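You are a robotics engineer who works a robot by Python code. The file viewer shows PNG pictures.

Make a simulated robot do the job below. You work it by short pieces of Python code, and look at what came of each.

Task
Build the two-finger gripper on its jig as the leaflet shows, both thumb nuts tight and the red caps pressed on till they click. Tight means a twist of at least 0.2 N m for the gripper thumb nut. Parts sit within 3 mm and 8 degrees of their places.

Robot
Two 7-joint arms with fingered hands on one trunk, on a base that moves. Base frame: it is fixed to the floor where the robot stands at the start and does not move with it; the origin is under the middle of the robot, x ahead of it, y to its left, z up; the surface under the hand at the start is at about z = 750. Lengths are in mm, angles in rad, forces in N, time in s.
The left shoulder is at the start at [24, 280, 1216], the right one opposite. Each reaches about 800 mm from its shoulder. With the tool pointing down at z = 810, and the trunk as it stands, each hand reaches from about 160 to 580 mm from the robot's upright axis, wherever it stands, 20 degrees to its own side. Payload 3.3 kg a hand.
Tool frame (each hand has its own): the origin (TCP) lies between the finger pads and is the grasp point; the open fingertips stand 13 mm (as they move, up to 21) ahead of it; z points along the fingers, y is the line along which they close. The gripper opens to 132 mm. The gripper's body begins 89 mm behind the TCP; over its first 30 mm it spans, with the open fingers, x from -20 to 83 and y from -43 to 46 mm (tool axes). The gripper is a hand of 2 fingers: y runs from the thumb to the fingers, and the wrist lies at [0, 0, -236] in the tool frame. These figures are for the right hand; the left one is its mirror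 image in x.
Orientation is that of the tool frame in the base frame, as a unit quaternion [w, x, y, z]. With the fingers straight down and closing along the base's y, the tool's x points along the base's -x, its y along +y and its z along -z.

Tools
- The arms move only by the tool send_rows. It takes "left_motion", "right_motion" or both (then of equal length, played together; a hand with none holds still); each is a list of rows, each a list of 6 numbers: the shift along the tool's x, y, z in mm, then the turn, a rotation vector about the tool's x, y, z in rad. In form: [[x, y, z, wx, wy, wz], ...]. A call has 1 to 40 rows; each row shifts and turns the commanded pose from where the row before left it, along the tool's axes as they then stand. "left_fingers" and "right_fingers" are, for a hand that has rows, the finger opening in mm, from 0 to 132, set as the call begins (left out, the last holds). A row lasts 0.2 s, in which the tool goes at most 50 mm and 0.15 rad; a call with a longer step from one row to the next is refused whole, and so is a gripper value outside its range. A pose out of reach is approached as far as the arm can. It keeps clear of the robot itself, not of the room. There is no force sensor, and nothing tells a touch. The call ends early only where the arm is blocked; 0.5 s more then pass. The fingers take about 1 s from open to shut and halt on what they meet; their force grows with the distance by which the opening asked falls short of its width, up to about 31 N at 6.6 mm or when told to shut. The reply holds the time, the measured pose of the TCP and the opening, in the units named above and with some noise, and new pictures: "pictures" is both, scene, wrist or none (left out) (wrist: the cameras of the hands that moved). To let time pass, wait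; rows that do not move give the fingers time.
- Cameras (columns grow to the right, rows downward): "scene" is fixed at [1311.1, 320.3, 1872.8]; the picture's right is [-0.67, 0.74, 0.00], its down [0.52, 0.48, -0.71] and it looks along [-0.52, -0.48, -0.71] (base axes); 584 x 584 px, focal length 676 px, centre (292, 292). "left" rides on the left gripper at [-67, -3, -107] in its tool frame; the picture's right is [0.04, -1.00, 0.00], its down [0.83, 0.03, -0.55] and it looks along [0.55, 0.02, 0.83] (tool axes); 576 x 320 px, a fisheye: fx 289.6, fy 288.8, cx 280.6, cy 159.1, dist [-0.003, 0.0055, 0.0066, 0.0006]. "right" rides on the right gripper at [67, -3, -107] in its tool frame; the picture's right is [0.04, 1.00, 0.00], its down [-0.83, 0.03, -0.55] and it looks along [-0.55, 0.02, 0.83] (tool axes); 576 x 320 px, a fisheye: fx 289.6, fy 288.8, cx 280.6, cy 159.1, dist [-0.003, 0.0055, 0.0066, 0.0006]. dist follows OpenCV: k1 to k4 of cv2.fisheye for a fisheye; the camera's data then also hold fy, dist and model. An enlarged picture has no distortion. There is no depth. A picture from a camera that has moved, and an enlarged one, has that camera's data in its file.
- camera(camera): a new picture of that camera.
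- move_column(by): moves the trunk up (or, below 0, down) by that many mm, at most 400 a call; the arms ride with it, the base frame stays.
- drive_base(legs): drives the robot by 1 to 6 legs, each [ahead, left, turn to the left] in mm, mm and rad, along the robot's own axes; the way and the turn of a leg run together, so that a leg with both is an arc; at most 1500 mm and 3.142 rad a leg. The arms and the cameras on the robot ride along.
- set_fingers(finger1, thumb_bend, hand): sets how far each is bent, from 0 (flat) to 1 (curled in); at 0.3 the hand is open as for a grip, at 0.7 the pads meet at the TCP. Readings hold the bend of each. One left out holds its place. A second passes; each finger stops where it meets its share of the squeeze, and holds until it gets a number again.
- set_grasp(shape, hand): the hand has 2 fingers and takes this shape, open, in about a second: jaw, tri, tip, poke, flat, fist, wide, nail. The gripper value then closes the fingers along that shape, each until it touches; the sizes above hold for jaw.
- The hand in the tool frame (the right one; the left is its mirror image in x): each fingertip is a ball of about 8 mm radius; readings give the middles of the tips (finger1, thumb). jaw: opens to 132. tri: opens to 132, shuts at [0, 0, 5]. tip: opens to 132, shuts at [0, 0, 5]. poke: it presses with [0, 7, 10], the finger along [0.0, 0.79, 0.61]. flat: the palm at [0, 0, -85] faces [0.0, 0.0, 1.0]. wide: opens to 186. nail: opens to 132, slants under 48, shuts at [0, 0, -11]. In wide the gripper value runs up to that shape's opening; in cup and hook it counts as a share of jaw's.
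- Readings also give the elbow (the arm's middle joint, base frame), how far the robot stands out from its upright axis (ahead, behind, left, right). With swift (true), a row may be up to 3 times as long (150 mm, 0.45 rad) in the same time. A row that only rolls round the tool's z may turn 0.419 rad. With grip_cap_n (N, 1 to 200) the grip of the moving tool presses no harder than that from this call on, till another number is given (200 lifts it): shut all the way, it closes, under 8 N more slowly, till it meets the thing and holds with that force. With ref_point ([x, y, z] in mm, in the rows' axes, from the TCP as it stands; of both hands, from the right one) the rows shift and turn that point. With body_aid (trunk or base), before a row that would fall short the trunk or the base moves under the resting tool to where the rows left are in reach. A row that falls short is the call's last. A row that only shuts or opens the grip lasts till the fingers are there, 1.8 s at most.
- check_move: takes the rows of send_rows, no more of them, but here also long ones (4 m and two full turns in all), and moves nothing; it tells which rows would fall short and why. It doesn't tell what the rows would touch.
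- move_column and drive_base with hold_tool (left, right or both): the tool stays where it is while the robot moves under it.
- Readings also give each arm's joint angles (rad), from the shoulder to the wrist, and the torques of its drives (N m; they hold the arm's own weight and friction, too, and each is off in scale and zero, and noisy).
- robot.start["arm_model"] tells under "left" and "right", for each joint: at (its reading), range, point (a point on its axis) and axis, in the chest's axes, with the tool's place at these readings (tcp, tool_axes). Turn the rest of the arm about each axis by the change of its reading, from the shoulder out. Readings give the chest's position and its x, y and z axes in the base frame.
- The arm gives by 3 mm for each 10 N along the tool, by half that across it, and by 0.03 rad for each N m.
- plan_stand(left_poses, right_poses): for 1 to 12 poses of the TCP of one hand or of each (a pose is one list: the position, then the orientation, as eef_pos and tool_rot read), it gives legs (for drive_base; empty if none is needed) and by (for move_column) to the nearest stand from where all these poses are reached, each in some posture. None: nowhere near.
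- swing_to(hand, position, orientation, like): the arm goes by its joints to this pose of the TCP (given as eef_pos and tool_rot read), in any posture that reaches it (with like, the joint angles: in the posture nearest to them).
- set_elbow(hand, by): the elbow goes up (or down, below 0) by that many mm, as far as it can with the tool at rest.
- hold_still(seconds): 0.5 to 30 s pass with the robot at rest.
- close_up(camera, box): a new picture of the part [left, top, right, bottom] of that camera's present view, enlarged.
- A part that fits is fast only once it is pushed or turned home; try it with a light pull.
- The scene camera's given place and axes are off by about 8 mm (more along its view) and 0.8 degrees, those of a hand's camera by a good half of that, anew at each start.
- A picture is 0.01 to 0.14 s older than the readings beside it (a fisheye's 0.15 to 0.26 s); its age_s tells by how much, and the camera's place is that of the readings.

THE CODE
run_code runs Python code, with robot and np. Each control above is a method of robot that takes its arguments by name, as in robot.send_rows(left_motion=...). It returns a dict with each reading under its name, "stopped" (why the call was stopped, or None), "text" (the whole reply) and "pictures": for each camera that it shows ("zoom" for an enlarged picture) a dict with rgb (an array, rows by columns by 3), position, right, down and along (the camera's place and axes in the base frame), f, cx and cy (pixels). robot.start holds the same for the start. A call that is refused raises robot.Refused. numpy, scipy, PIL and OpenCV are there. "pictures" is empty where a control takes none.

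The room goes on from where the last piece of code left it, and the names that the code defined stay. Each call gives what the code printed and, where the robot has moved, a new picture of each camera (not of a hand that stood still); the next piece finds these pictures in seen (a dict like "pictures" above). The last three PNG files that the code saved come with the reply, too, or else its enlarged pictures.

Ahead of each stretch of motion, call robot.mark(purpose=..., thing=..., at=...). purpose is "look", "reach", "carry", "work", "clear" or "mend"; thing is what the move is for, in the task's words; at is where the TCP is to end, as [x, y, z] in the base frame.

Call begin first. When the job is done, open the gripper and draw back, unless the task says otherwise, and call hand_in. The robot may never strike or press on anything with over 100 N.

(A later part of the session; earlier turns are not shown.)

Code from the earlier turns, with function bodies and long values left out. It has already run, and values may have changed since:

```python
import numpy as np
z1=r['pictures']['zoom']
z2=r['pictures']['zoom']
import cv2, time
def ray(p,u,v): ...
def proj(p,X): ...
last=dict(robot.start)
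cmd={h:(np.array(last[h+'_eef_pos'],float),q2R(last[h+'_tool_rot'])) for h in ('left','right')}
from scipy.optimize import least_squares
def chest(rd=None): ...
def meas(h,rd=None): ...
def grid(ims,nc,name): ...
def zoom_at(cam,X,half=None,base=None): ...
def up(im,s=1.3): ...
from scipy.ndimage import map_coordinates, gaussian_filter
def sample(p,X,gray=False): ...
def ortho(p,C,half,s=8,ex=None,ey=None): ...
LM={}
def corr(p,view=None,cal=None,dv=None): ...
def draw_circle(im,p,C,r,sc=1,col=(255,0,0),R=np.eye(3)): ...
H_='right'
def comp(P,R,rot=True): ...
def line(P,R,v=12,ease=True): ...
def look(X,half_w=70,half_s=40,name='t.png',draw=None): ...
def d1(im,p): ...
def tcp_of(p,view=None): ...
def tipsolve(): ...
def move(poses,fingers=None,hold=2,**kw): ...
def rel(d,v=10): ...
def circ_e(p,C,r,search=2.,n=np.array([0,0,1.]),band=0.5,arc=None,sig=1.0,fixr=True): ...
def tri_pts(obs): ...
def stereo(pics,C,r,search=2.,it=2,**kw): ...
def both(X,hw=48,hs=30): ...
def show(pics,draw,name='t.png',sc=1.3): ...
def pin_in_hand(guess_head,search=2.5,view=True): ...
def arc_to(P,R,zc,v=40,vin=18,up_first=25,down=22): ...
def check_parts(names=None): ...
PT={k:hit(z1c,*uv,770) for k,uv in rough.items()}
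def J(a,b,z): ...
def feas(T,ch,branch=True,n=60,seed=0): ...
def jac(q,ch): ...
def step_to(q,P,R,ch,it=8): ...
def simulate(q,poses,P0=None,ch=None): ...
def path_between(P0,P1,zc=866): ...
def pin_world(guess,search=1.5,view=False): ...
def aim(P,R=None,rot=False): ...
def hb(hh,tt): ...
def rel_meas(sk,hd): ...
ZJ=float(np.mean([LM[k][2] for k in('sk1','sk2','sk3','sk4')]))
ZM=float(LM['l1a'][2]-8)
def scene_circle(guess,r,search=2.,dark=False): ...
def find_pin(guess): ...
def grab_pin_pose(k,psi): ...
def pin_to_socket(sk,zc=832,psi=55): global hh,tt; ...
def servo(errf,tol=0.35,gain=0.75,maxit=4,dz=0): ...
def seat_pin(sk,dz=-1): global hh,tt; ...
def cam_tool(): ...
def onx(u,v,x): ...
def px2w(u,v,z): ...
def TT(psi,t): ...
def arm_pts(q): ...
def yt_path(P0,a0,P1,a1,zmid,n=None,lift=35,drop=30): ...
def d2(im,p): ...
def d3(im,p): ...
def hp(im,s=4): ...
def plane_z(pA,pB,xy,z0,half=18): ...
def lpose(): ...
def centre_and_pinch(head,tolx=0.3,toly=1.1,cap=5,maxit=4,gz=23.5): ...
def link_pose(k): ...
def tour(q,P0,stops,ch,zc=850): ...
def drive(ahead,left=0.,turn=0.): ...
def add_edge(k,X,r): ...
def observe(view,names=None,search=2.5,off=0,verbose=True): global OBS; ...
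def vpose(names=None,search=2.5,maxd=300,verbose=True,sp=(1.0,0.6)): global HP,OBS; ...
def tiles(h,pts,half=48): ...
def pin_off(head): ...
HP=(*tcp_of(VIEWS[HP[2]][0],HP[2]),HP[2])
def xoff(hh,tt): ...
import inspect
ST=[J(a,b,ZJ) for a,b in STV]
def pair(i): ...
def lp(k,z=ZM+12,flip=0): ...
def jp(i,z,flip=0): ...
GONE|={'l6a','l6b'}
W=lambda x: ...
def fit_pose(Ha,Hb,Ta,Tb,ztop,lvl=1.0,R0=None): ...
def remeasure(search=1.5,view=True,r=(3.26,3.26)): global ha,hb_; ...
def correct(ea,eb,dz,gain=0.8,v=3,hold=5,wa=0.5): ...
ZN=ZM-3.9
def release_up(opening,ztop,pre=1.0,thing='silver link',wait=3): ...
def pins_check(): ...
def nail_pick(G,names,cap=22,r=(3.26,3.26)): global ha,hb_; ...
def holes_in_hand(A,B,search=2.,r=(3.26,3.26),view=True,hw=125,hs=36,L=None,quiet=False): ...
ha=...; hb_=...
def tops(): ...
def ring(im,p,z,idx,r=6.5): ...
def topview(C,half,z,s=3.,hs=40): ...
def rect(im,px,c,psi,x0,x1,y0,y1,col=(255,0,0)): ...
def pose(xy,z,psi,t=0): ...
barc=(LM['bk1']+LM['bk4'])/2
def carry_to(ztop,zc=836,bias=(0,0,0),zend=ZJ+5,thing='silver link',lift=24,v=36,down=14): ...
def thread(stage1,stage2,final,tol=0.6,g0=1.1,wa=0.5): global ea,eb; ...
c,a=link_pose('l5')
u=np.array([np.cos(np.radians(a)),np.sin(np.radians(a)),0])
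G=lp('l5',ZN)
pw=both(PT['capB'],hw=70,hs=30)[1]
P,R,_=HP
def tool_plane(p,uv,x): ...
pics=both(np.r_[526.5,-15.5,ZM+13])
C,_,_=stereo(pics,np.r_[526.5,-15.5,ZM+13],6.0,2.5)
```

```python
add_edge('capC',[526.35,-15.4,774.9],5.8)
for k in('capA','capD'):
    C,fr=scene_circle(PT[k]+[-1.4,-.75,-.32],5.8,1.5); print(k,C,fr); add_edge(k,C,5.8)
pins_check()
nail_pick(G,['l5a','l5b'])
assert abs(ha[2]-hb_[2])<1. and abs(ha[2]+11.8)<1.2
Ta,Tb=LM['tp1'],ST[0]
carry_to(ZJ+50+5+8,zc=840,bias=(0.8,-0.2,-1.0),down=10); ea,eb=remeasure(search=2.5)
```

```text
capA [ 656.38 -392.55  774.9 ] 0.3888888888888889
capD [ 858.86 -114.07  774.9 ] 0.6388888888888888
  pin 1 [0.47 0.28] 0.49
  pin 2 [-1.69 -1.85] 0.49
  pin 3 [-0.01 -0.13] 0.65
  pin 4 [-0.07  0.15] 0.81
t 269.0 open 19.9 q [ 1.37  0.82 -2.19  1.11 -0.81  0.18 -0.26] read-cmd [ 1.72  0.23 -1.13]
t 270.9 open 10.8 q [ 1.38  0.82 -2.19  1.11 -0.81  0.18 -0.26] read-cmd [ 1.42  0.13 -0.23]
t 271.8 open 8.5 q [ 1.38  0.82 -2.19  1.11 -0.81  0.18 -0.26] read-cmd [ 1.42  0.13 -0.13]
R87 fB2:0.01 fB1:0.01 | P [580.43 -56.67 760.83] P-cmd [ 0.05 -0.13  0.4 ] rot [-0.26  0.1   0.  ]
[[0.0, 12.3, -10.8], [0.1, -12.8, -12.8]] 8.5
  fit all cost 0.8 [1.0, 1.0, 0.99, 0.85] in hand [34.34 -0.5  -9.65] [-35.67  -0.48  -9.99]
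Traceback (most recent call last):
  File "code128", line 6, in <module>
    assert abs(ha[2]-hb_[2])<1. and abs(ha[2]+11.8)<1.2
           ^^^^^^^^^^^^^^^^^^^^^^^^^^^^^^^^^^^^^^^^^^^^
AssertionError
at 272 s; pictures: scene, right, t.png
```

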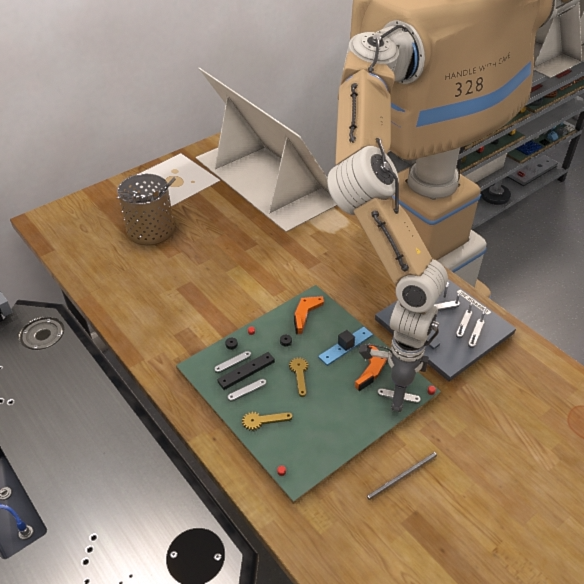

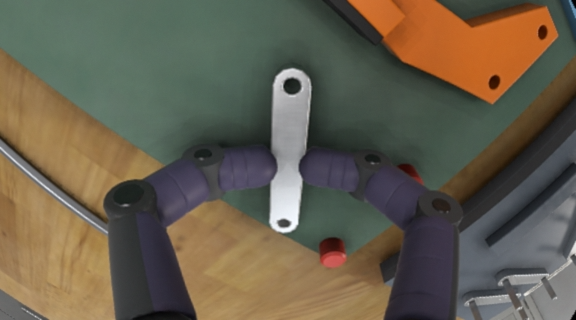

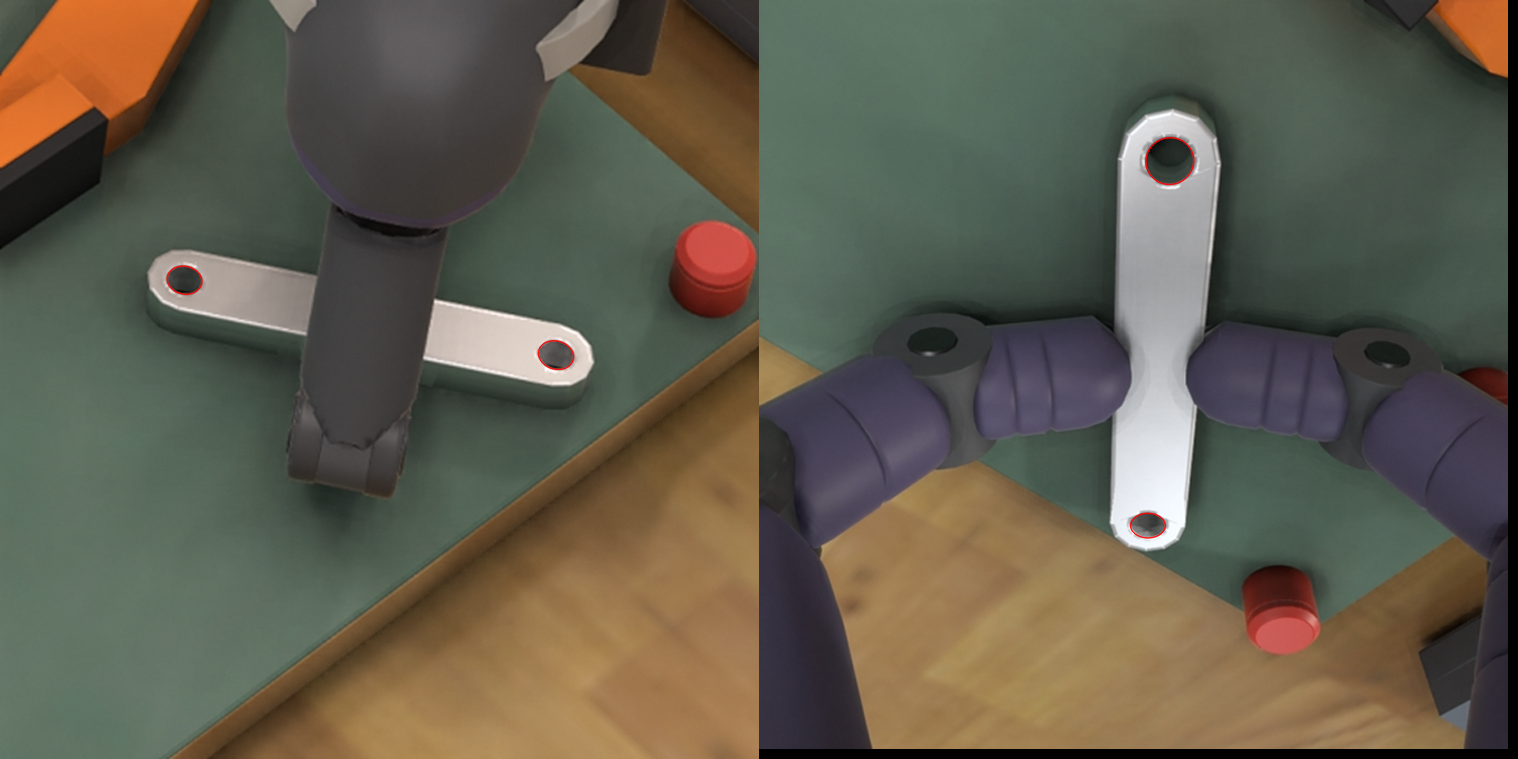

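```python
GONE.add('capA')
robot.mark(purpose='mend',thing='silver link',at=[float(x) for x in cmd[H_][0]-[0,0,2]])
A,B=W(ha),W(hb_)
p0,R0=cmd[H_]; move([(p0,R0),(p0+[0,0,-1.2],R0),(p0+[0,0,-2.4],R0)],fingers=17,hold=1)
move([cmd[H_]],fingers=0,hold=5,grip_cap_n=5); move([cmd[H_]],fingers=0,hold=3,grip_cap_n=22)
vpose(); ha,hb_=holes_in_hand(A,B,search=2.5,view=False)
assert abs(ha[2]-hb_[2])<1. and abs(ha[2]+11.8)<1.2
Ta,Tb=LM['tp1'],ST[0]
carry_to(ZJ+50+5+8,zc=840,bias=(0.8,-0.2,-1.0),down=10); ea,eb=remeasure(search=2.5)
def nail_pick(G,names,cap=22,r=(3.26,3.26)):
    global ha,hb_
    e=HP[0]-G[0]; e[:2]*=0.6 if np.linalg.norm(e[:2])>0.5 else 0
    e[2]=max(e[2]+0.4,cmd[H_][0][2]-G[0][2]+ZB[0])
    move(rel(-e,v=3),hold=1)
    move([cmd[H_]],fingers=0,hold=6,grip_cap_n=5); GONE.update(names)
    move([cmd[H_]],fingers=0,hold=3,grip_cap_n=cap)
    vpose(); print(last['right_fingertips'],last['right_opening'])
    ha,hb_=holes_in_hand(LM[names[0]],LM[names[1]],search=2.5,r=r)
    if ha[0]<hb_[0]: ha,hb_=hb_,ha
ZB=[1.2]
```

```text
t 273.4 open 17.2 q [ 1.37  0.82 -2.19  1.11 -0.81  0.18 -0.26] read-cmd [ 1.22 -0.77  1.37]
t 274.8 open 11.7 q [ 1.37  0.82 -2.19  1.11 -0.81  0.18 -0.26] read-cmd [ 0.92 -1.17  0.27]
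t 275.7 open 9.1 q [ 1.37  0.82 -2.19  1.1  -0.81  0.18 -0.26] read-cmd [ 1.12 -1.27  0.37]
R88 fB2:0.02 fB1:0.02 | P [580.31 -56.87 759.1 ] P-cmd [-0.07 -0.33  1.07] rot [-0.22 -0.02  0.  ]
  fit all cost 0.1 [0.82, 1.0, 0.93, 0.94] in hand [ 34.24  -0.12 -11.72] [-35.76  -0.07 -11.97]
[ 320.08 -161.01  822.06]
15 [ 1.48  0.58 -2.13  2.19 -1.1  -0.41  0.38] 0.0 0.29
t 280.2 open 8.4 q [ 1.47  0.58 -2.12  2.2  -1.1  -0.43  0.39] read-cmd [ 0.92 -0.79 -1.16]
R89 ts2:0.03 tp3:0.04 tp4:0.04 | P [ 319.78 -161.67  820.86] P-cmd [-1.1  -0.46 -0.19] rot [-0.1   0.24 -0.03]
  fit -1s cost 1.2 [0.6, 0.9, 0.36, 0.97] in hand [ 34.03   0.15 -10.65] [-35.97   0.15 -11.12]
  err a [-0.47 -0.85] b [-0.65 -0.61] tops over jig 60.7 61.0
at 280 s; pictures: scene, right, t.png
```

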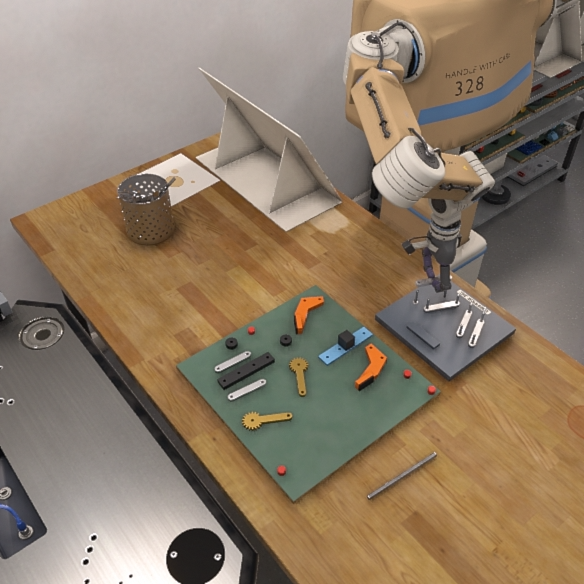

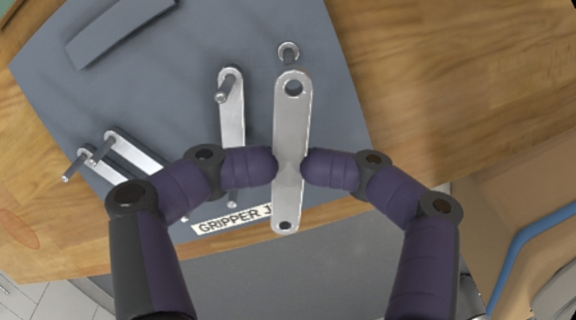

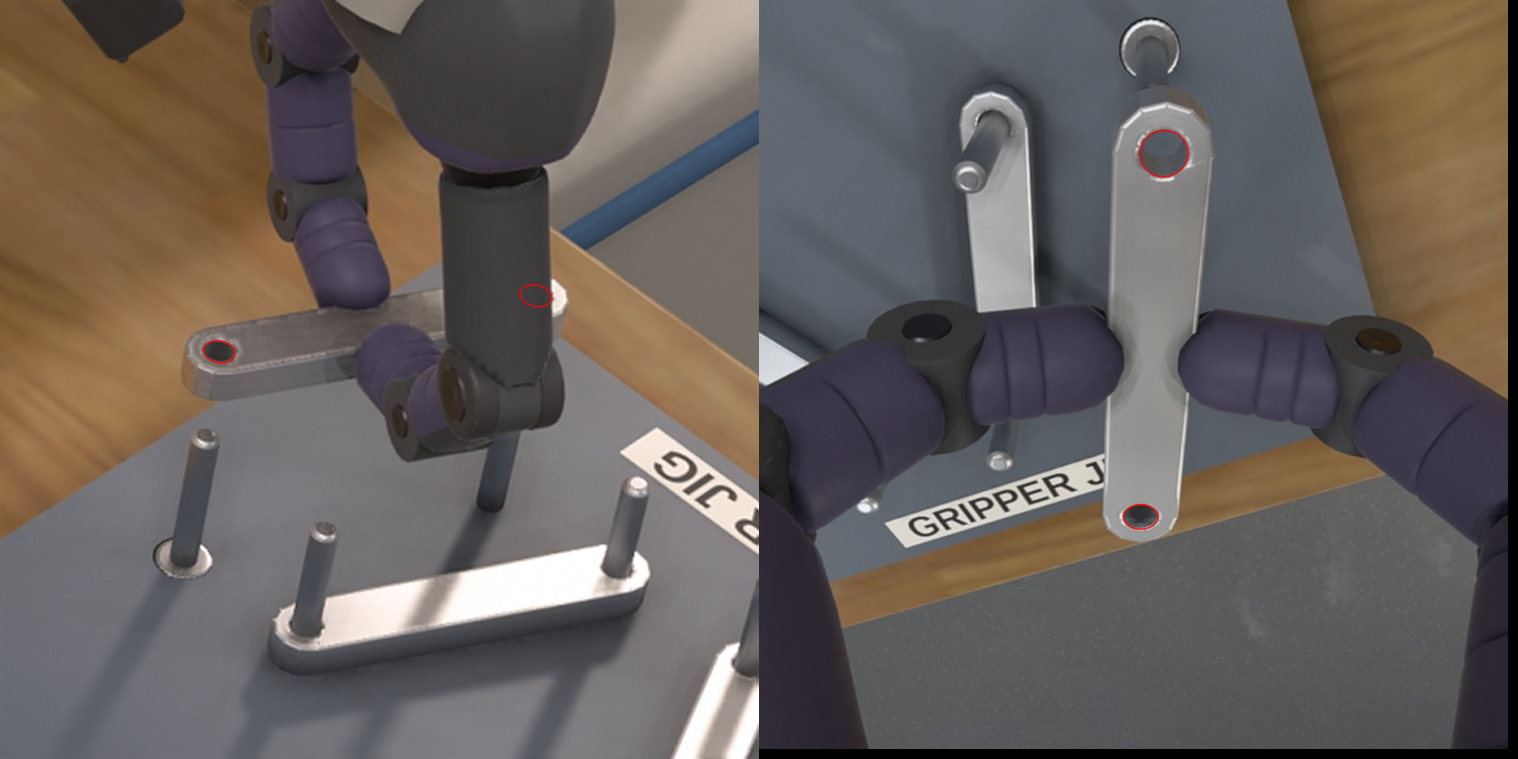

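```python
pins_check(); Ta=LM['tp1']; GONE.add('tp1'); ea,eb=remeasure(view=False)
thread(59.5,47.3,None,g0=0.75,wa=0.)
correct(ea,eb,35-np.mean(tops()),gain=0.5,v=2.5,wa=0.); ea,eb=remeasure(search=3.)
assert abs(tops()[0]-tops()[1])<2.8 and np.mean(tops())<37.5
correct(ea,eb,15.3-np.mean(tops()),gain=0.5,v=3.,hold=4,wa=0.); ea,eb=remeasure(search=2.)
```

```text
pin 1 [-0.32  0.09] 0.75
  pin 2 [0.16 0.33] 0.6
  pin 3 [-0.03 -0.14] 0.65
  pin 4 [-0.07  0.15] 0.82
R90 ts2:0.02 tp3:0.03 tp4:0.04 | P [ 319.77 -161.67  820.86] P-cmd [-1.11 -0.46 -0.2 ] rot [-0.1   0.24 -0.03]
  fit all cost 2.2 [0.6, 0.89, 0.5, 0.99] in hand [ 34.02   0.15 -10.62] [-35.99   0.13 -11.13]
  err a [-0.46 -0.86] b [-0.66 -0.59] tops over jig 60.6 61.0
t 281.7 open 8.4 q [ 1.46  0.58 -2.12  2.2  -1.1  -0.43  0.39] read-cmd [ 0.   -0.93 -0.32]
R91 ts2:0.01 tp3:0.01 tp4:0.02 | P [ 320.29 -161.35  820.35] P-cmd [-1.   -0.69  0.63] rot [-0.24  0.18 -0.06]
  fit all cost 8.9 [0.56, 0.94, 0.51, 0.96] in hand [ 33.91   0.21 -10.28] [-36.11   0.12 -11.02]
  err a [-0.06 -0.48] b [-0.27 -0.19] tops over jig 59.8 60.3
t 284.2 open 8.4 q [ 1.46  0.58 -2.16  2.17 -1.06 -0.44  0.36] read-cmd [-0.15  0.14  0.37]
R92 ts1:0.07 ts2:0.07 ts3:0.04 ts4:0.65 tp3:0.04 tp4:0.01 | P [ 321.09 -160.47  808.05] P-cmd [-0.36  0.08  1.12] rot [-0.16  0.34  0.05]
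  fit -1s cost 0.0 [0.71, 0.82, 0.42, 0.99] in hand [ 34.26  -0.04 -10.  ] [-35.7    0.52 -12.38]
  err a [1.25 0.48] b [0.64 0.04] tops over jig 47.2 49.5
t 286.5 open 8.4 q [ 1.42  0.57 -2.16  2.12 -1.03 -0.46  0.32] read-cmd [ 0.77 -0.48 -0.68]
R93 ts1:0.07 ts2:0.04 ts3:0.08 tp3:0.03 | P [ 320.7  -160.93  794.14] P-cmd [-0.33 -0.21  0.55] rot [-0.2   0.28  0.24]
  fit -1s cost 0.0 [0.53, 0.58, 0.44, 0.56] in hand [33.95  0.59 -9.3 ] [-36.     0.31 -12.05]
  err a [ 0.2  -0.38] b [ 0.13 -0.02] tops over jig 32.6 35.2
t 288.8 open 8.4 q [ 1.36  0.56 -2.17  2.06 -0.99 -0.48  0.26] read-cmd [-0.2   0.05 -1.77]
R94 ts1:0.02 ts2:0.02 tp3:0.00 | P [ 320.38 -160.44  774.69] P-cmd [-0.62  0.21 -0.29] rot [-0.09  0.27  0.06]
  fit -0s cost 6.9 [0.4, 0.62, 0.51, 0.68] in hand [33.75  0.01 -8.36] [-36.15   0.42 -11.99]
  err a [0.02 0.64] b [-0.35  0.48] tops over jig 12.2 15.8
at 289 s; pictures: scene, right, t.png
```

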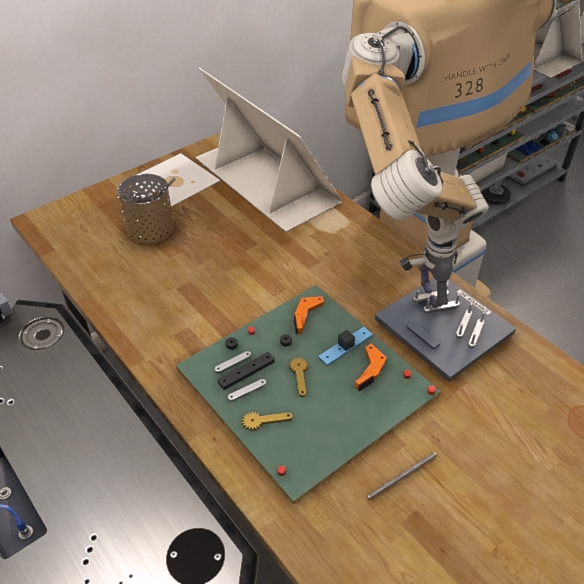

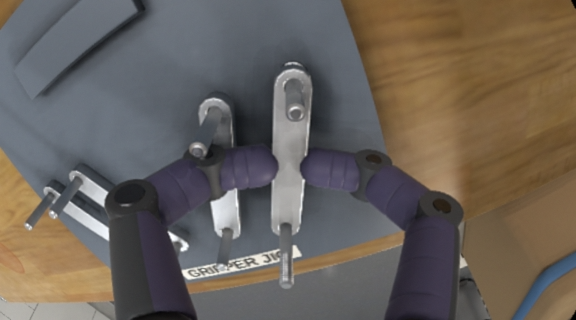

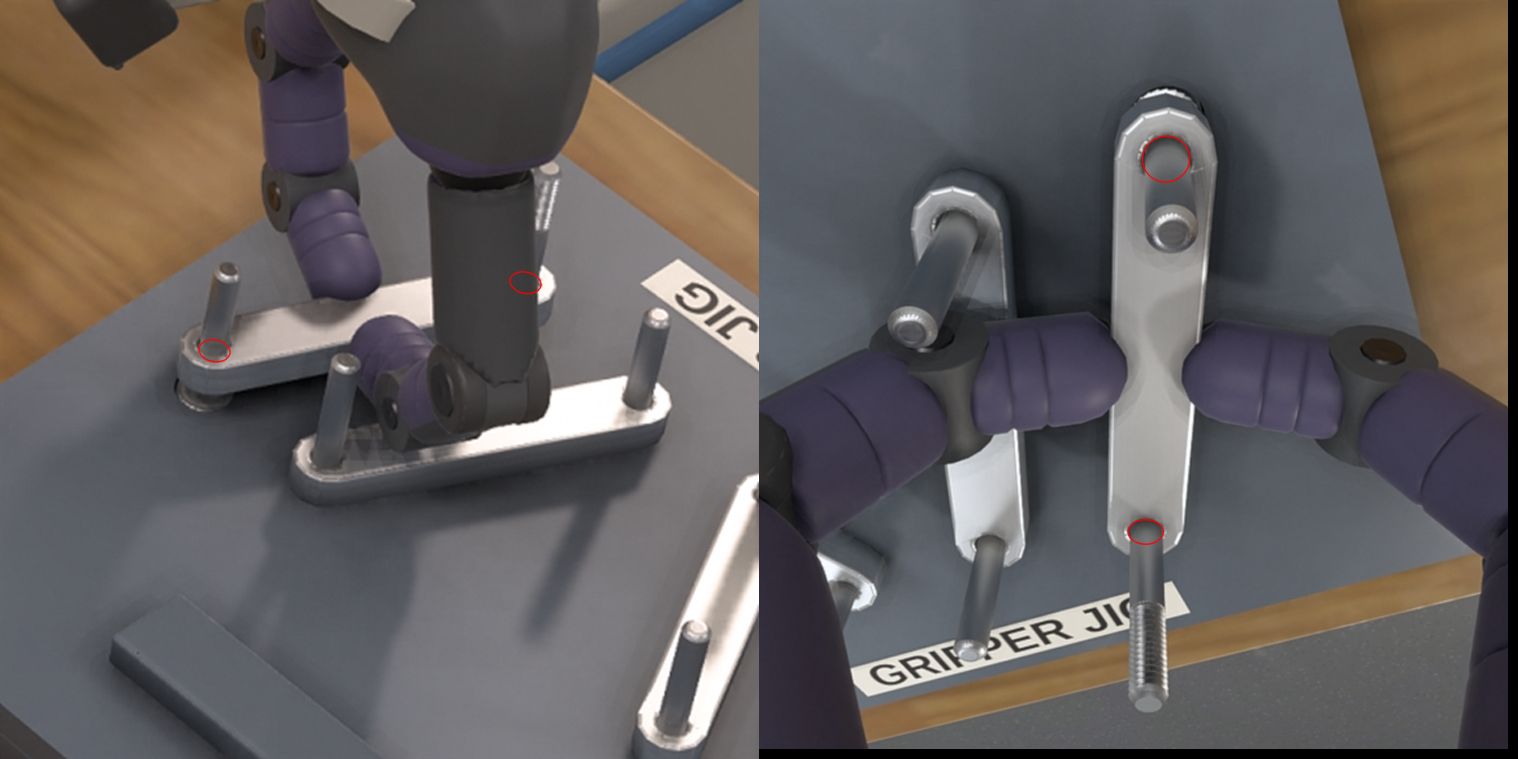

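```python
release_up(22,828,pre=2.5)
pj=corr(zoom_at('scene',J(-30,-40,ZJ+15),36))
rl=robot.camera(camera='left'); pl=rl['pictures']['left']; print(rl['left_opening'],rl['left_fingertips'])
z1=robot.close_up(camera='left',box=[60,100,220,260])['pictures']['zoom']; z2=robot.close_up(camera='left',box=[380,90,540,250])['pictures']['zoom']
show([pj,z1,z2],lambda im,p:ring(im,p,8,[0,1]) if p is pj else None)
```

```text
t 291.5 open 20.9 q [ 1.5   0.59 -2.12  2.23 -1.12 -0.41  0.42] read-cmd [ 0.7  -1.25 -1.5 ]
Traceback (most recent call last):
  File "code131", line 3, in <module>
    rl=robot.camera(camera='left'); pl=rl['pictures']['left']; print(rl['left_opening'],rl['left_fingertips'])
                                                                     ~~^^^^^^^^^^^^^^^^
KeyError: 'left_opening'
at 292 s; pictures: scene, right, 1961_zoom.png
```

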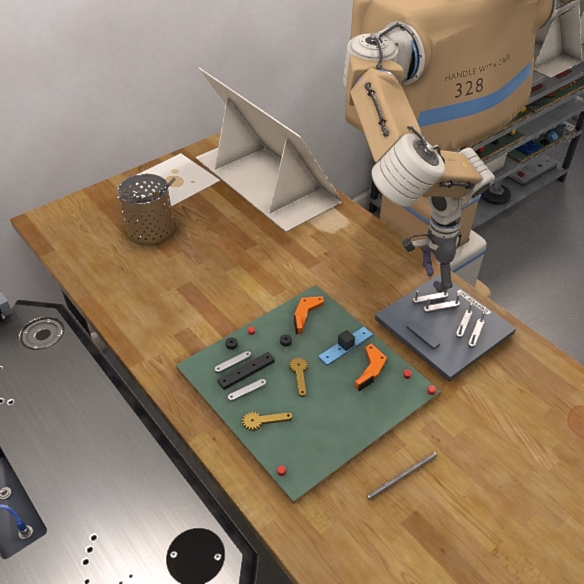

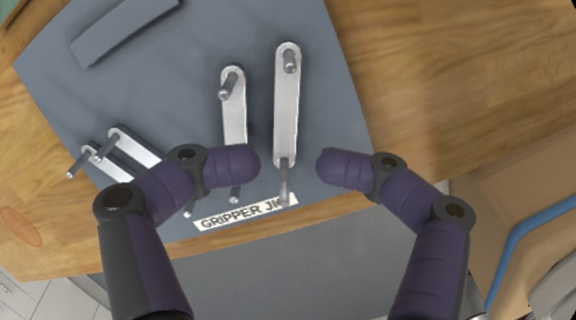

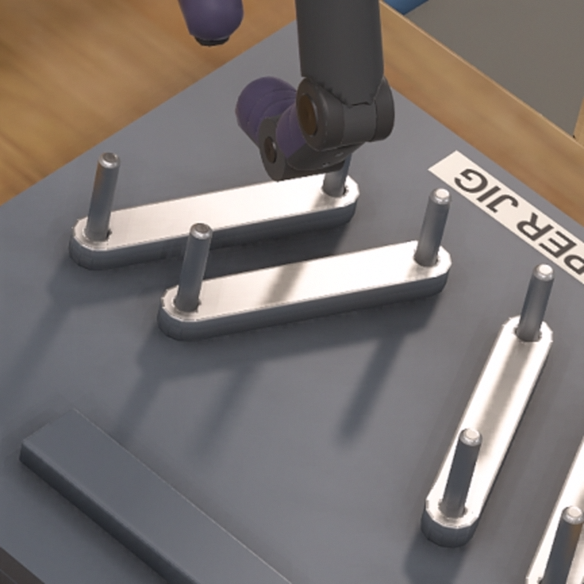

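```python
pl=robot.camera(camera='left')['pictures']['left']; print(last['left_opening'],last['left_fingertips'])
z1=robot.close_up(camera='left',box=[60,100,220,260])['pictures']['zoom']; z2=robot.close_up(camera='left',box=[380,90,540,250])['pictures']['zoom']
ub=(LM['bk4']-LM['bk1']); ub/=np.linalg.norm(ub); vb=np.cross([0,0,1.],ub)
pb=corr(zoom_at('scene',barc,40)); ob=ortho(pb,barc,(76,38),s=5,ex=ub,ey=-vb).copy()
for a in range(-75,76,5): cv2.line(ob,(int((a+76)*5),0),(int((a+76)*5),12 if a%10 else 25),(255,255,0),1)
ims=[up(z1['rgb'],1.3),up(z2['rgb'],1.3),up(pj['rgb'],1.3).copy(),ob]; ring(ims[2],pj,8,[0,1]); grid(ims,2,'t.png')
g=sample(pb,barc+np.arange(-70,70,.1)[:,None]*ub+6*vb,True); d=np.gradient(gaussian_filter(g,2)); x=np.arange(-70,70,.1)
print([(round(x[i],1),round(float(d[i]),2)) for i in range(1,len(d)-1) if abs(d[i])>0.5 and abs(d[i])>=max(abs(d[i-1]),abs(d[i+1]))])
g=sample(pb,barc+np.arange(-30,30,.1)[:,None]*vb,True); d=np.gradient(gaussian_filter(g,2)); x=np.arange(-30,30,.1)
print([(round(x[i],1),round(float(d[i]),2)) for i in range(1,len(d)-1) if abs(d[i])>0.5 and abs(d[i])>=max(abs(d[i-1]),abs(d[i+1]))])
```

```text
131.9 [[-0.1, 73.8, 4.8], [0.8, -75.5, 4.6]]
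[(np.float64(-67.4), -0.84), (np.float64(-62.0), -3.22), (np.float64(62.1), -3.49), (np.float64(63.7), -0.7), (np.float64(64.3), -0.66), (np.float64(65.1), -0.65), (np.float64(65.9), 6.24), (np.float64(68.9), 0.64)]
[(np.float64(-26.7), 4.95), (np.float64(-25.7), -17.8), (np.float64(-23.6), -0.71), (np.float64(-22.1), -0.79), (np.float64(-21.0), -1.07), (np.float64(-20.1), 1.45), (np.float64(-18.3), 0.88), (np.float64(-11.8), -1.69), (np.float64(12.1), -4.74), (np.float64(19.2), -0.6), (np.float64(20.1), 5.28), (np.float64(21.7), 0.9), (np.float64(22.7), 0.78), (np.float64(23.5), 0.62), (np.float64(24.0), 0.77), (np.float64(26.5), 0.55)]
at 292 s; pictures: t.png
```

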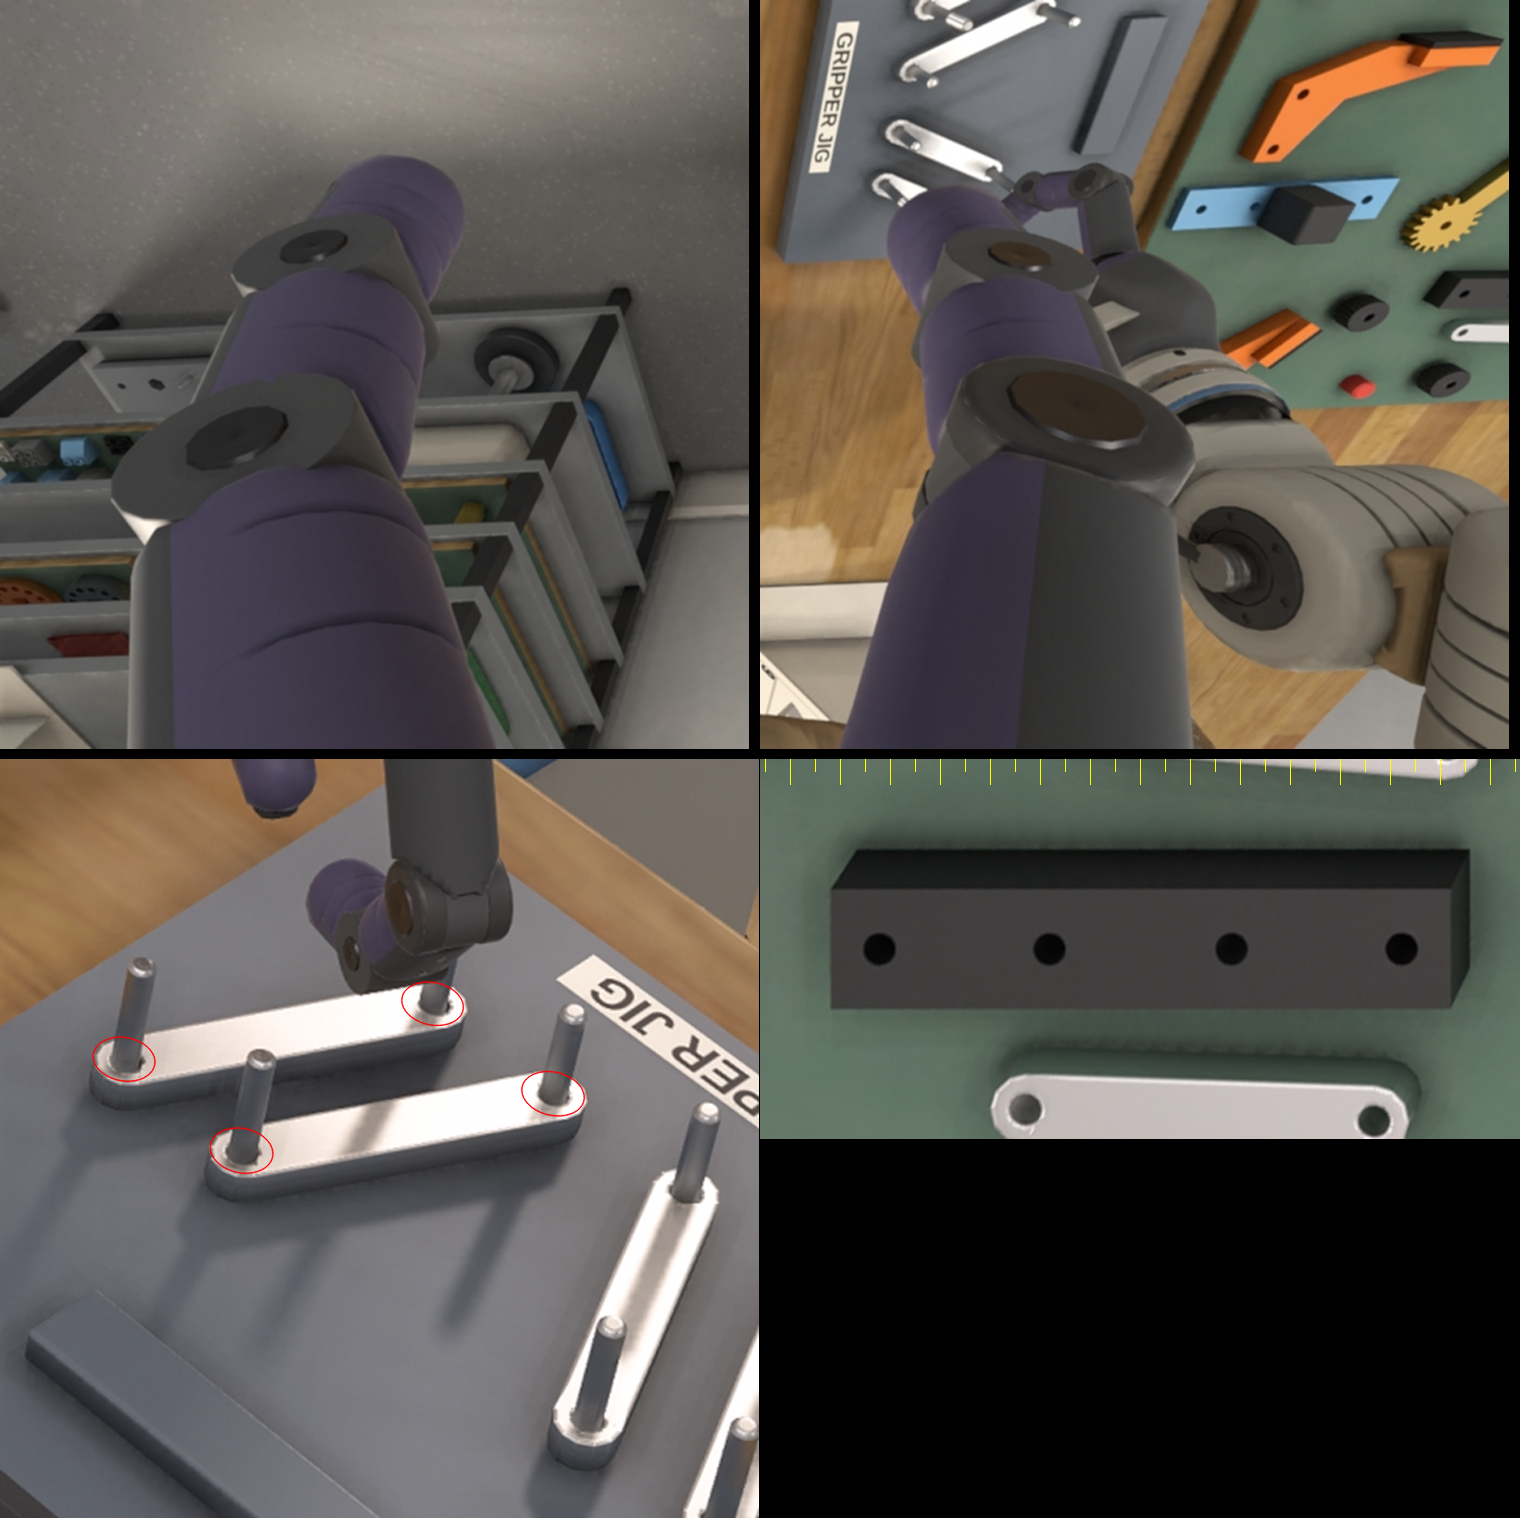

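```python
Pl,Rl=meas('left')
def tp_(p,uv,x):
    d=Rl.T@ray(p,uv[0]/1.3,uv[1]/1.3); o=Rl.T@(p['position']-Pl); return o+d*(x-o[0])/d[0]
for x in(-8.,-9.5):
    print('hub',tp_(z1,(313,246),x),tp_(z2,(1020-759,255),x),'knuckle',tp_(z1,(237,437),x-1),tp_(z2,(1078-759,405),x-1))
print('ball',tp_(z1,(400,215),0),tp_(z2,(945-759,240),0))
```

```text
hub [-8.   83.12 -2.59] [ -8.   -82.56  -0.29] knuckle [ -9.    68.63 -40.15] [ -9.   -68.11 -36.86]
hub [-9.5  81.02 -5.18] [ -9.5  -80.57  -2.93] knuckle [-10.5   66.85 -41.83] [-10.5  -66.46 -38.62]
ball [ 0.   85.61 19.77] [  0.   -83.5   20.15]
at 292 s; pictures: none, as the robot has not moved
```

```python
def dr(im,p):
    for t in last['left_fingertips']:
        X=Pl+Rl@np.array(t); u,v=proj(p,X); rr=p['f']*8/np.linalg.norm(X-p['position']); cv2.circle(im,(int(u*1.3),int(v*1.3)),int(rr*1.3),(255,0,0),1)
    for sg in(1,-1):
      for y in(60,65,70,75,80):
        for z in(-20,-15,-10,-5):
            u,v=proj(p,Pl+Rl@np.array([-9.,sg*y,z])); 
            if 0<u<580: cv2.circle(im,(int(u*1.3),int(v*1.3)),2,(255,255,0) if (y,z)!=(70,-15) else (0,255,0),-1)
print(Rl.T@(z1['position']-Pl))
show([z1,z2],dr)
```

```text
[ -68.75   -2.09 -107.22]
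at 292 s; pictures: t.png
```

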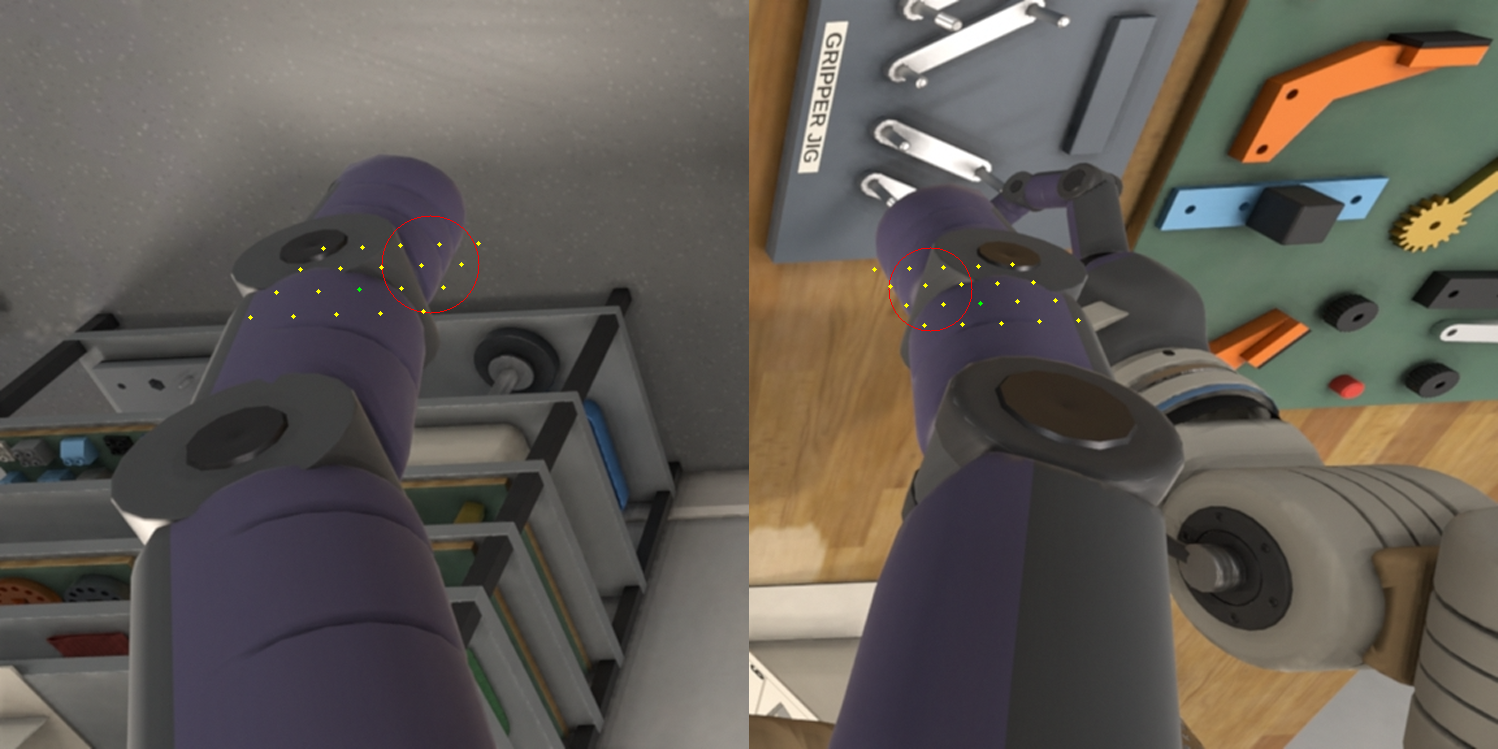

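```python
vpose(); P,R,_=HP
zs=[both(P+R@np.array(t)*[1,1.4,1],hw=70)[1] for t in last['right_fingertips']]
def dr(im,p):
    for t in last['right_fingertips']:
        X=P+R@np.array(t); u,v=proj(p,X); rr=p['f']*8/np.linalg.norm(X-p['position']); cv2.circle(im,(int(u*1.3),int(v*1.3)),int(rr*1.3),(255,0,0),1)
show(zs,dr); print(last['right_fingertips'],R.T@(zs[0]['position']-P))
for t in last['left_fingertips']: print(proj(pl,Pl+Rl@np.array(t)))
print(Rl.T@pl['along'],Rl.T@pl['down'])
```

```text
R95 ts1:0.11 ts2:0.03 ts3:0.11 tp3:0.06 tp4:0.03 | P [ 320.56 -161.32  825.6 ] P-cmd [-0.44 -0.67 -2.4 ] rot [-0.09  0.26  0.06]
[[-0.7, 18.9, -10.8], [-0.7, -20.4, -10.4]] [  69.12   -4.73 -109.3 ]
[135.32 154.9 ]
[434.14 146.69]
[0.55 0.02 0.83] [ 0.83  0.03 -0.55]
at 292 s; pictures: t.png
```

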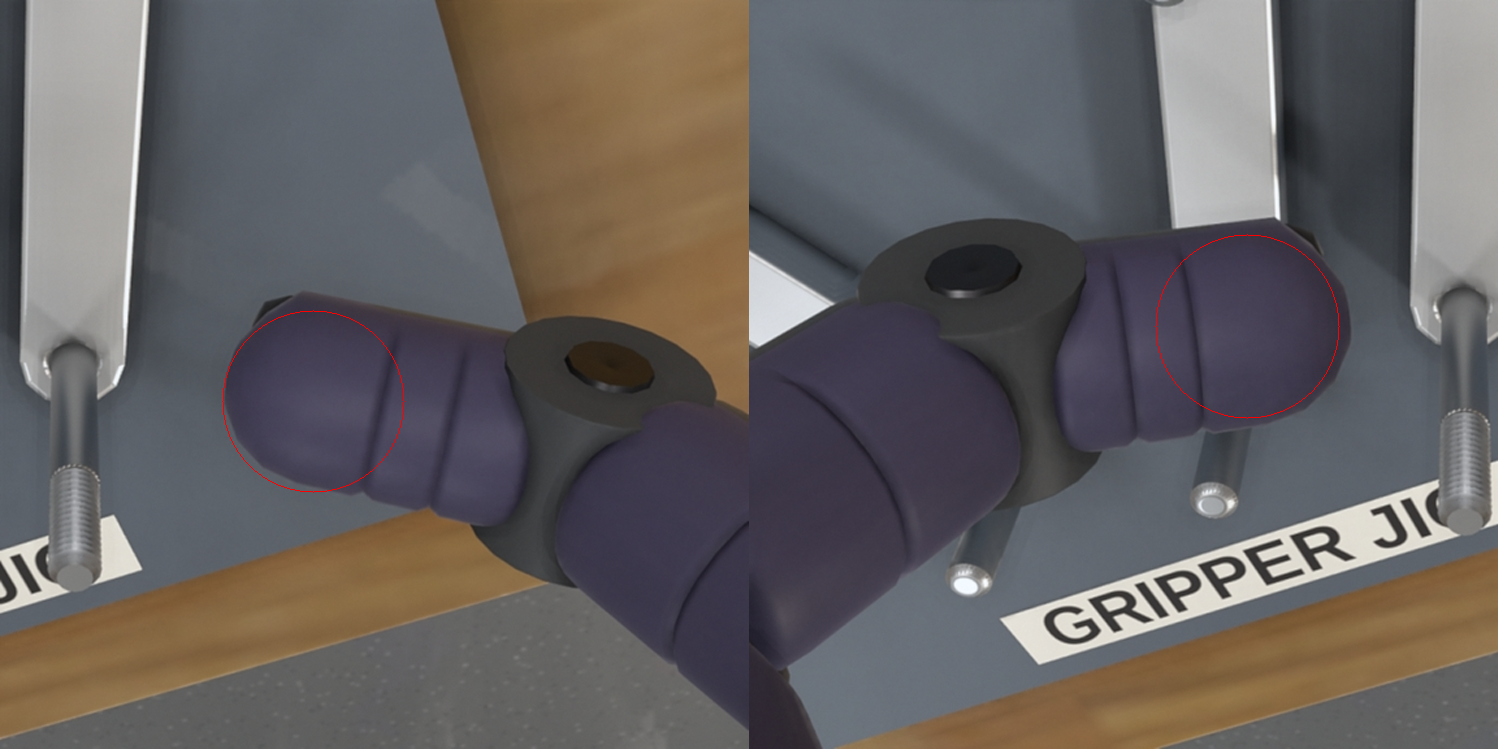

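```python
d1=Rl.T@ray(z1,398/1.3,222/1.3); d2=Rl.T@ray(z2,(943-759)/1.3+0,243/1.3); o=Rl.T@(z1['position']-Pl)
T1,T2=np.array([0,74.,5]),np.array([0,-75.,5])
f=lambda x: np.r_[np.cross(T1-(o+x),d1),np.cross(T2-(o+x),d2),x*0.02]
x=least_squares(f,np.zeros(3)).x; print('offset',x,f(x))
def tp2_(p,uv,xx):
    d=Rl.T@ray(p,uv[0]/1.3,uv[1]/1.3); return o+x+d*(xx-o[0]-x[0])/d[0]
print('hub',tp2_(z1,(313,246),-9.),tp2_(z2,(1020-759,255),-9.),'knuckle',tp2_(z1,(237,437),-10.5),tp2_(z2,(1078-759,405),-10.5))
print('inner outline',[tp2_(z1,uv,0.) for uv in((463,215),(437,330),(423,370),(408,460))],[tp2_(z2,(u-759,v),0.) for u,v in((888,240),(913,345),(920,370),(930,440))])
```

```text
offset [ 7.58 -1.59  0.54] [-0.08  0.27 -0.14 -0.08 -0.28 -0.14  0.15 -0.03  0.01]
hub [ -9.    69.49 -16.83] [ -9.   -72.78 -14.86] knuckle [-10.5   56.29 -49.8 ] [-10.5  -59.67 -47.01]
inner outline [array([ 0.  , 65.31,  5.68]), array([  0.  ,  56.62, -21.09]), array([ -0.  ,  54.82, -28.3 ]), array([  0.  ,  49.81, -41.94])] [array([ -0.  , -67.42,   7.31]), array([  0.  , -58.22, -21.68]), array([ -0.  , -56.64, -27.05]), array([  0.  , -51.84, -39.85])]
at 292 s; pictures: none, as the robot has not moved
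```

```python
pins_check()
psi_b=np.degrees(np.arctan2(ub[1],ub[0]))+90
G=pose(barc,ZM+12.2,psi_b); print(G[0],psi_b)
q0=np.array(last['right_joint angles'])
tour(q0,cmd[H_],[('bar',G),('barJ',pose(J(-63.44,0,0),ZJ+33,-9))],chest(),zc=860)
robot.mark(purpose='reach',thing='black bar',at=[float(x) for x in G[0]])
path=arc_to(G[0]+[0.3,0,21],G[1],858,v=45,vin=16,up_first=12)
k=next(i for i,(p,R) in enumerate(path) if p[2]>850 and p[0]>350); print(k,len(path))
move(path[:k+1],hold=0); move(path[k+1:],fingers=132,hold=6); vpose(); print(last['right_fingertips'],last['right_opening'],'err',G[1].T@(HP[0]-G[0]))
show(both(barc,hw=158,hs=46),lambda im,p:[draw_circle(im,p,LM[k],3.26,1.3) for k in('bk1','bk4')])
```

```text
pin 1 [0.01 0.33] 0.69
  pin 2 [0.13 0.4 ] 0.76
  pin 3 [-0.03 -0.14] 0.69
  pin 4 [-0.07  0.16] 0.83
[ 740.33 -323.1   775.02] 77.85196066196879
     bar [ 1.48  1.47 -2.54  1.17 -0.54  0.34 -0.06] 0.0 0.03
     barJ [ 1.46  0.44 -2.07  1.86 -1.07 -0.26  2.93] 0.0 0.0
1 14
t 292.7 open 20.9 q [ 1.62  0.79 -2.16  2.37 -1.14 -0.37  0.49] read-cmd [ 0.61 -1.01 -0.5 ]
t 296.5 open 131.4 q [ 1.49  1.57 -2.34  1.22 -0.74  0.26 -0.19] read-cmd [-1.03  0.2  -1.22]
R96 nB:0.01 bl3:0.03 l1a:0.03 l1b:0.09 bk1:0.02 bk2:0.04 bk3:0.03 bk4:0.03 gA1:0.06 gA2:0.06 gB1:0.01 gB2:0.02 | P [ 740.47 -321.95  795.5 ] P-cmd [-0.16  1.14 -0.52] rot [-0.1   0.16  0.26]
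[[0.3, 74.0, 5.1], [-0.4, -75.0, 5.1]] 131.4 err [ -1.15   0.1  -20.48]
at 297 s; pictures: scene, right, t.png
```

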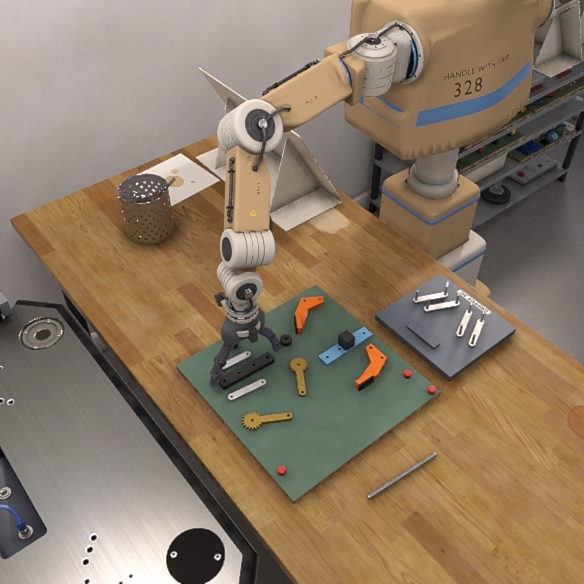

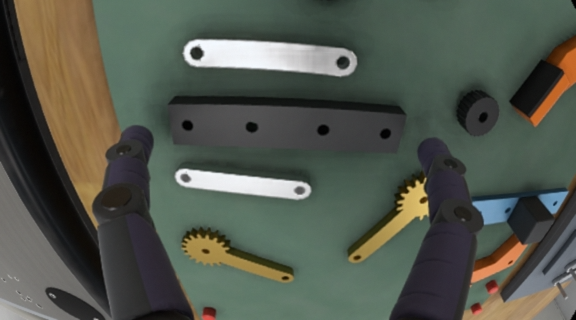

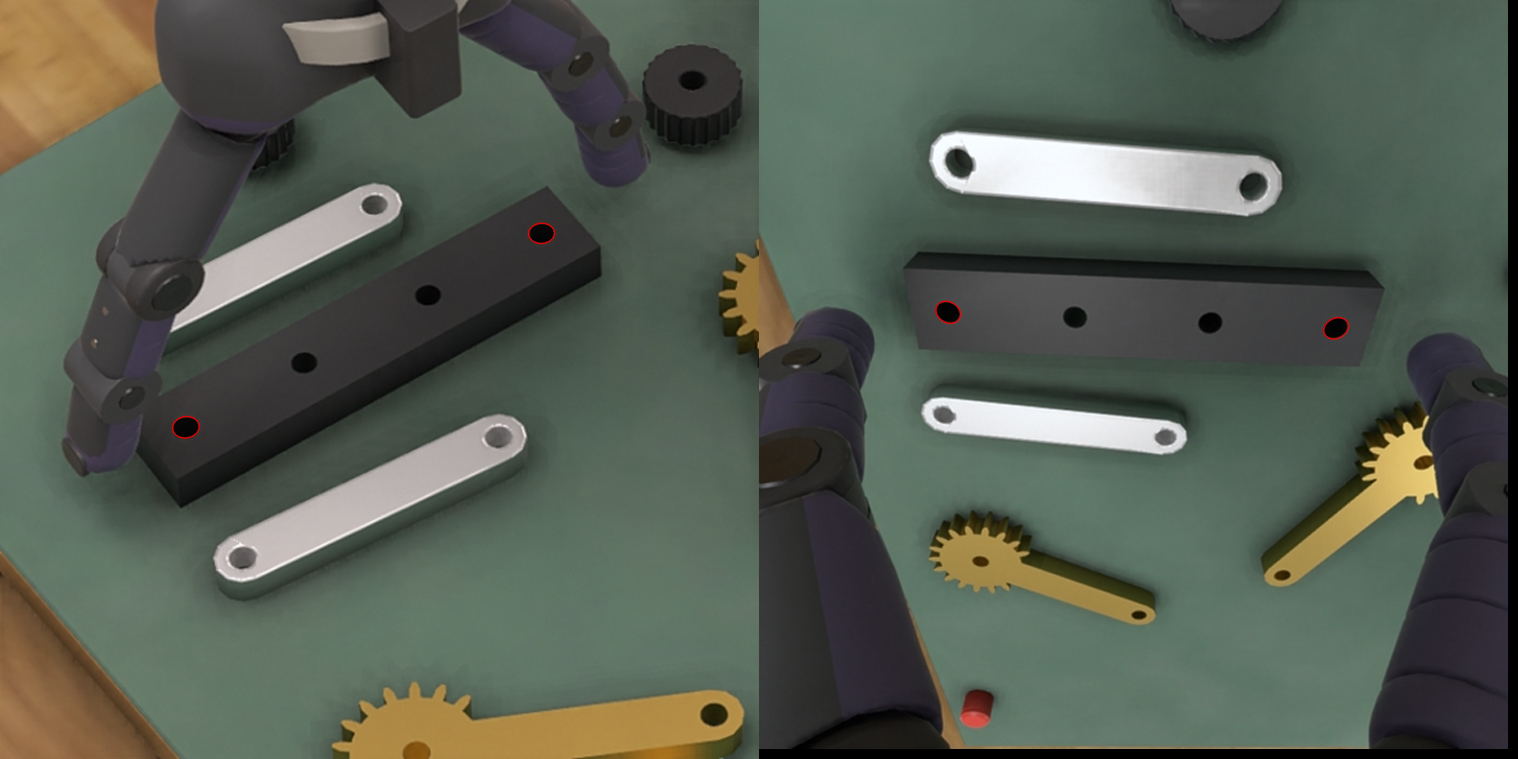

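```python
q0=np.array(last['right_joint angles'])
for t in (0,-4,-8):
    print(t); tour(q0,cmd[H_],[('bar',pose(barc,ZM+12.2,psi_b,t)),('hover',pose(J(-63.44,0,0),ZJ+68,-9,t)),('barJ',pose(J(-63.44,0,0),ZJ+33,-9,t))],chest(),zc=850)
```

```text
0
     bar [ 1.39  1.47 -2.42  1.16 -0.56  0.34 -0.08] 0.0 0.15
     hover [ 1.52  0.47 -2.01  1.94 -1.15 -0.22  2.99] 0.0 0.01
     barJ [ 1.44  0.45 -2.04  1.85 -1.09 -0.27  2.92] 0.0 0.0
-4
     bar [ 1.32  1.41 -2.35  1.09 -0.66  0.36 -0.09] 0.0 0.22
     hover [ 1.5   0.56 -1.98  1.96 -1.11 -0.22  2.91] 0.0 0.09
     barJ [ 1.41  0.53 -2.01  1.87 -1.03 -0.27  2.83] 0.0 0.08
-8
     bar [ 1.27  1.34 -2.29  1.   -0.75  0.4  -0.11] 0.0 0.26
     hover [ 1.46  0.64 -1.94  1.97 -1.06 -0.21  2.83] 0.0 0.18
     barJ [ 1.38  0.61 -1.97  1.88 -0.99 -0.26  2.74] 0.0 0.16
at 297 s; pictures: none, as the robot has not moved
```

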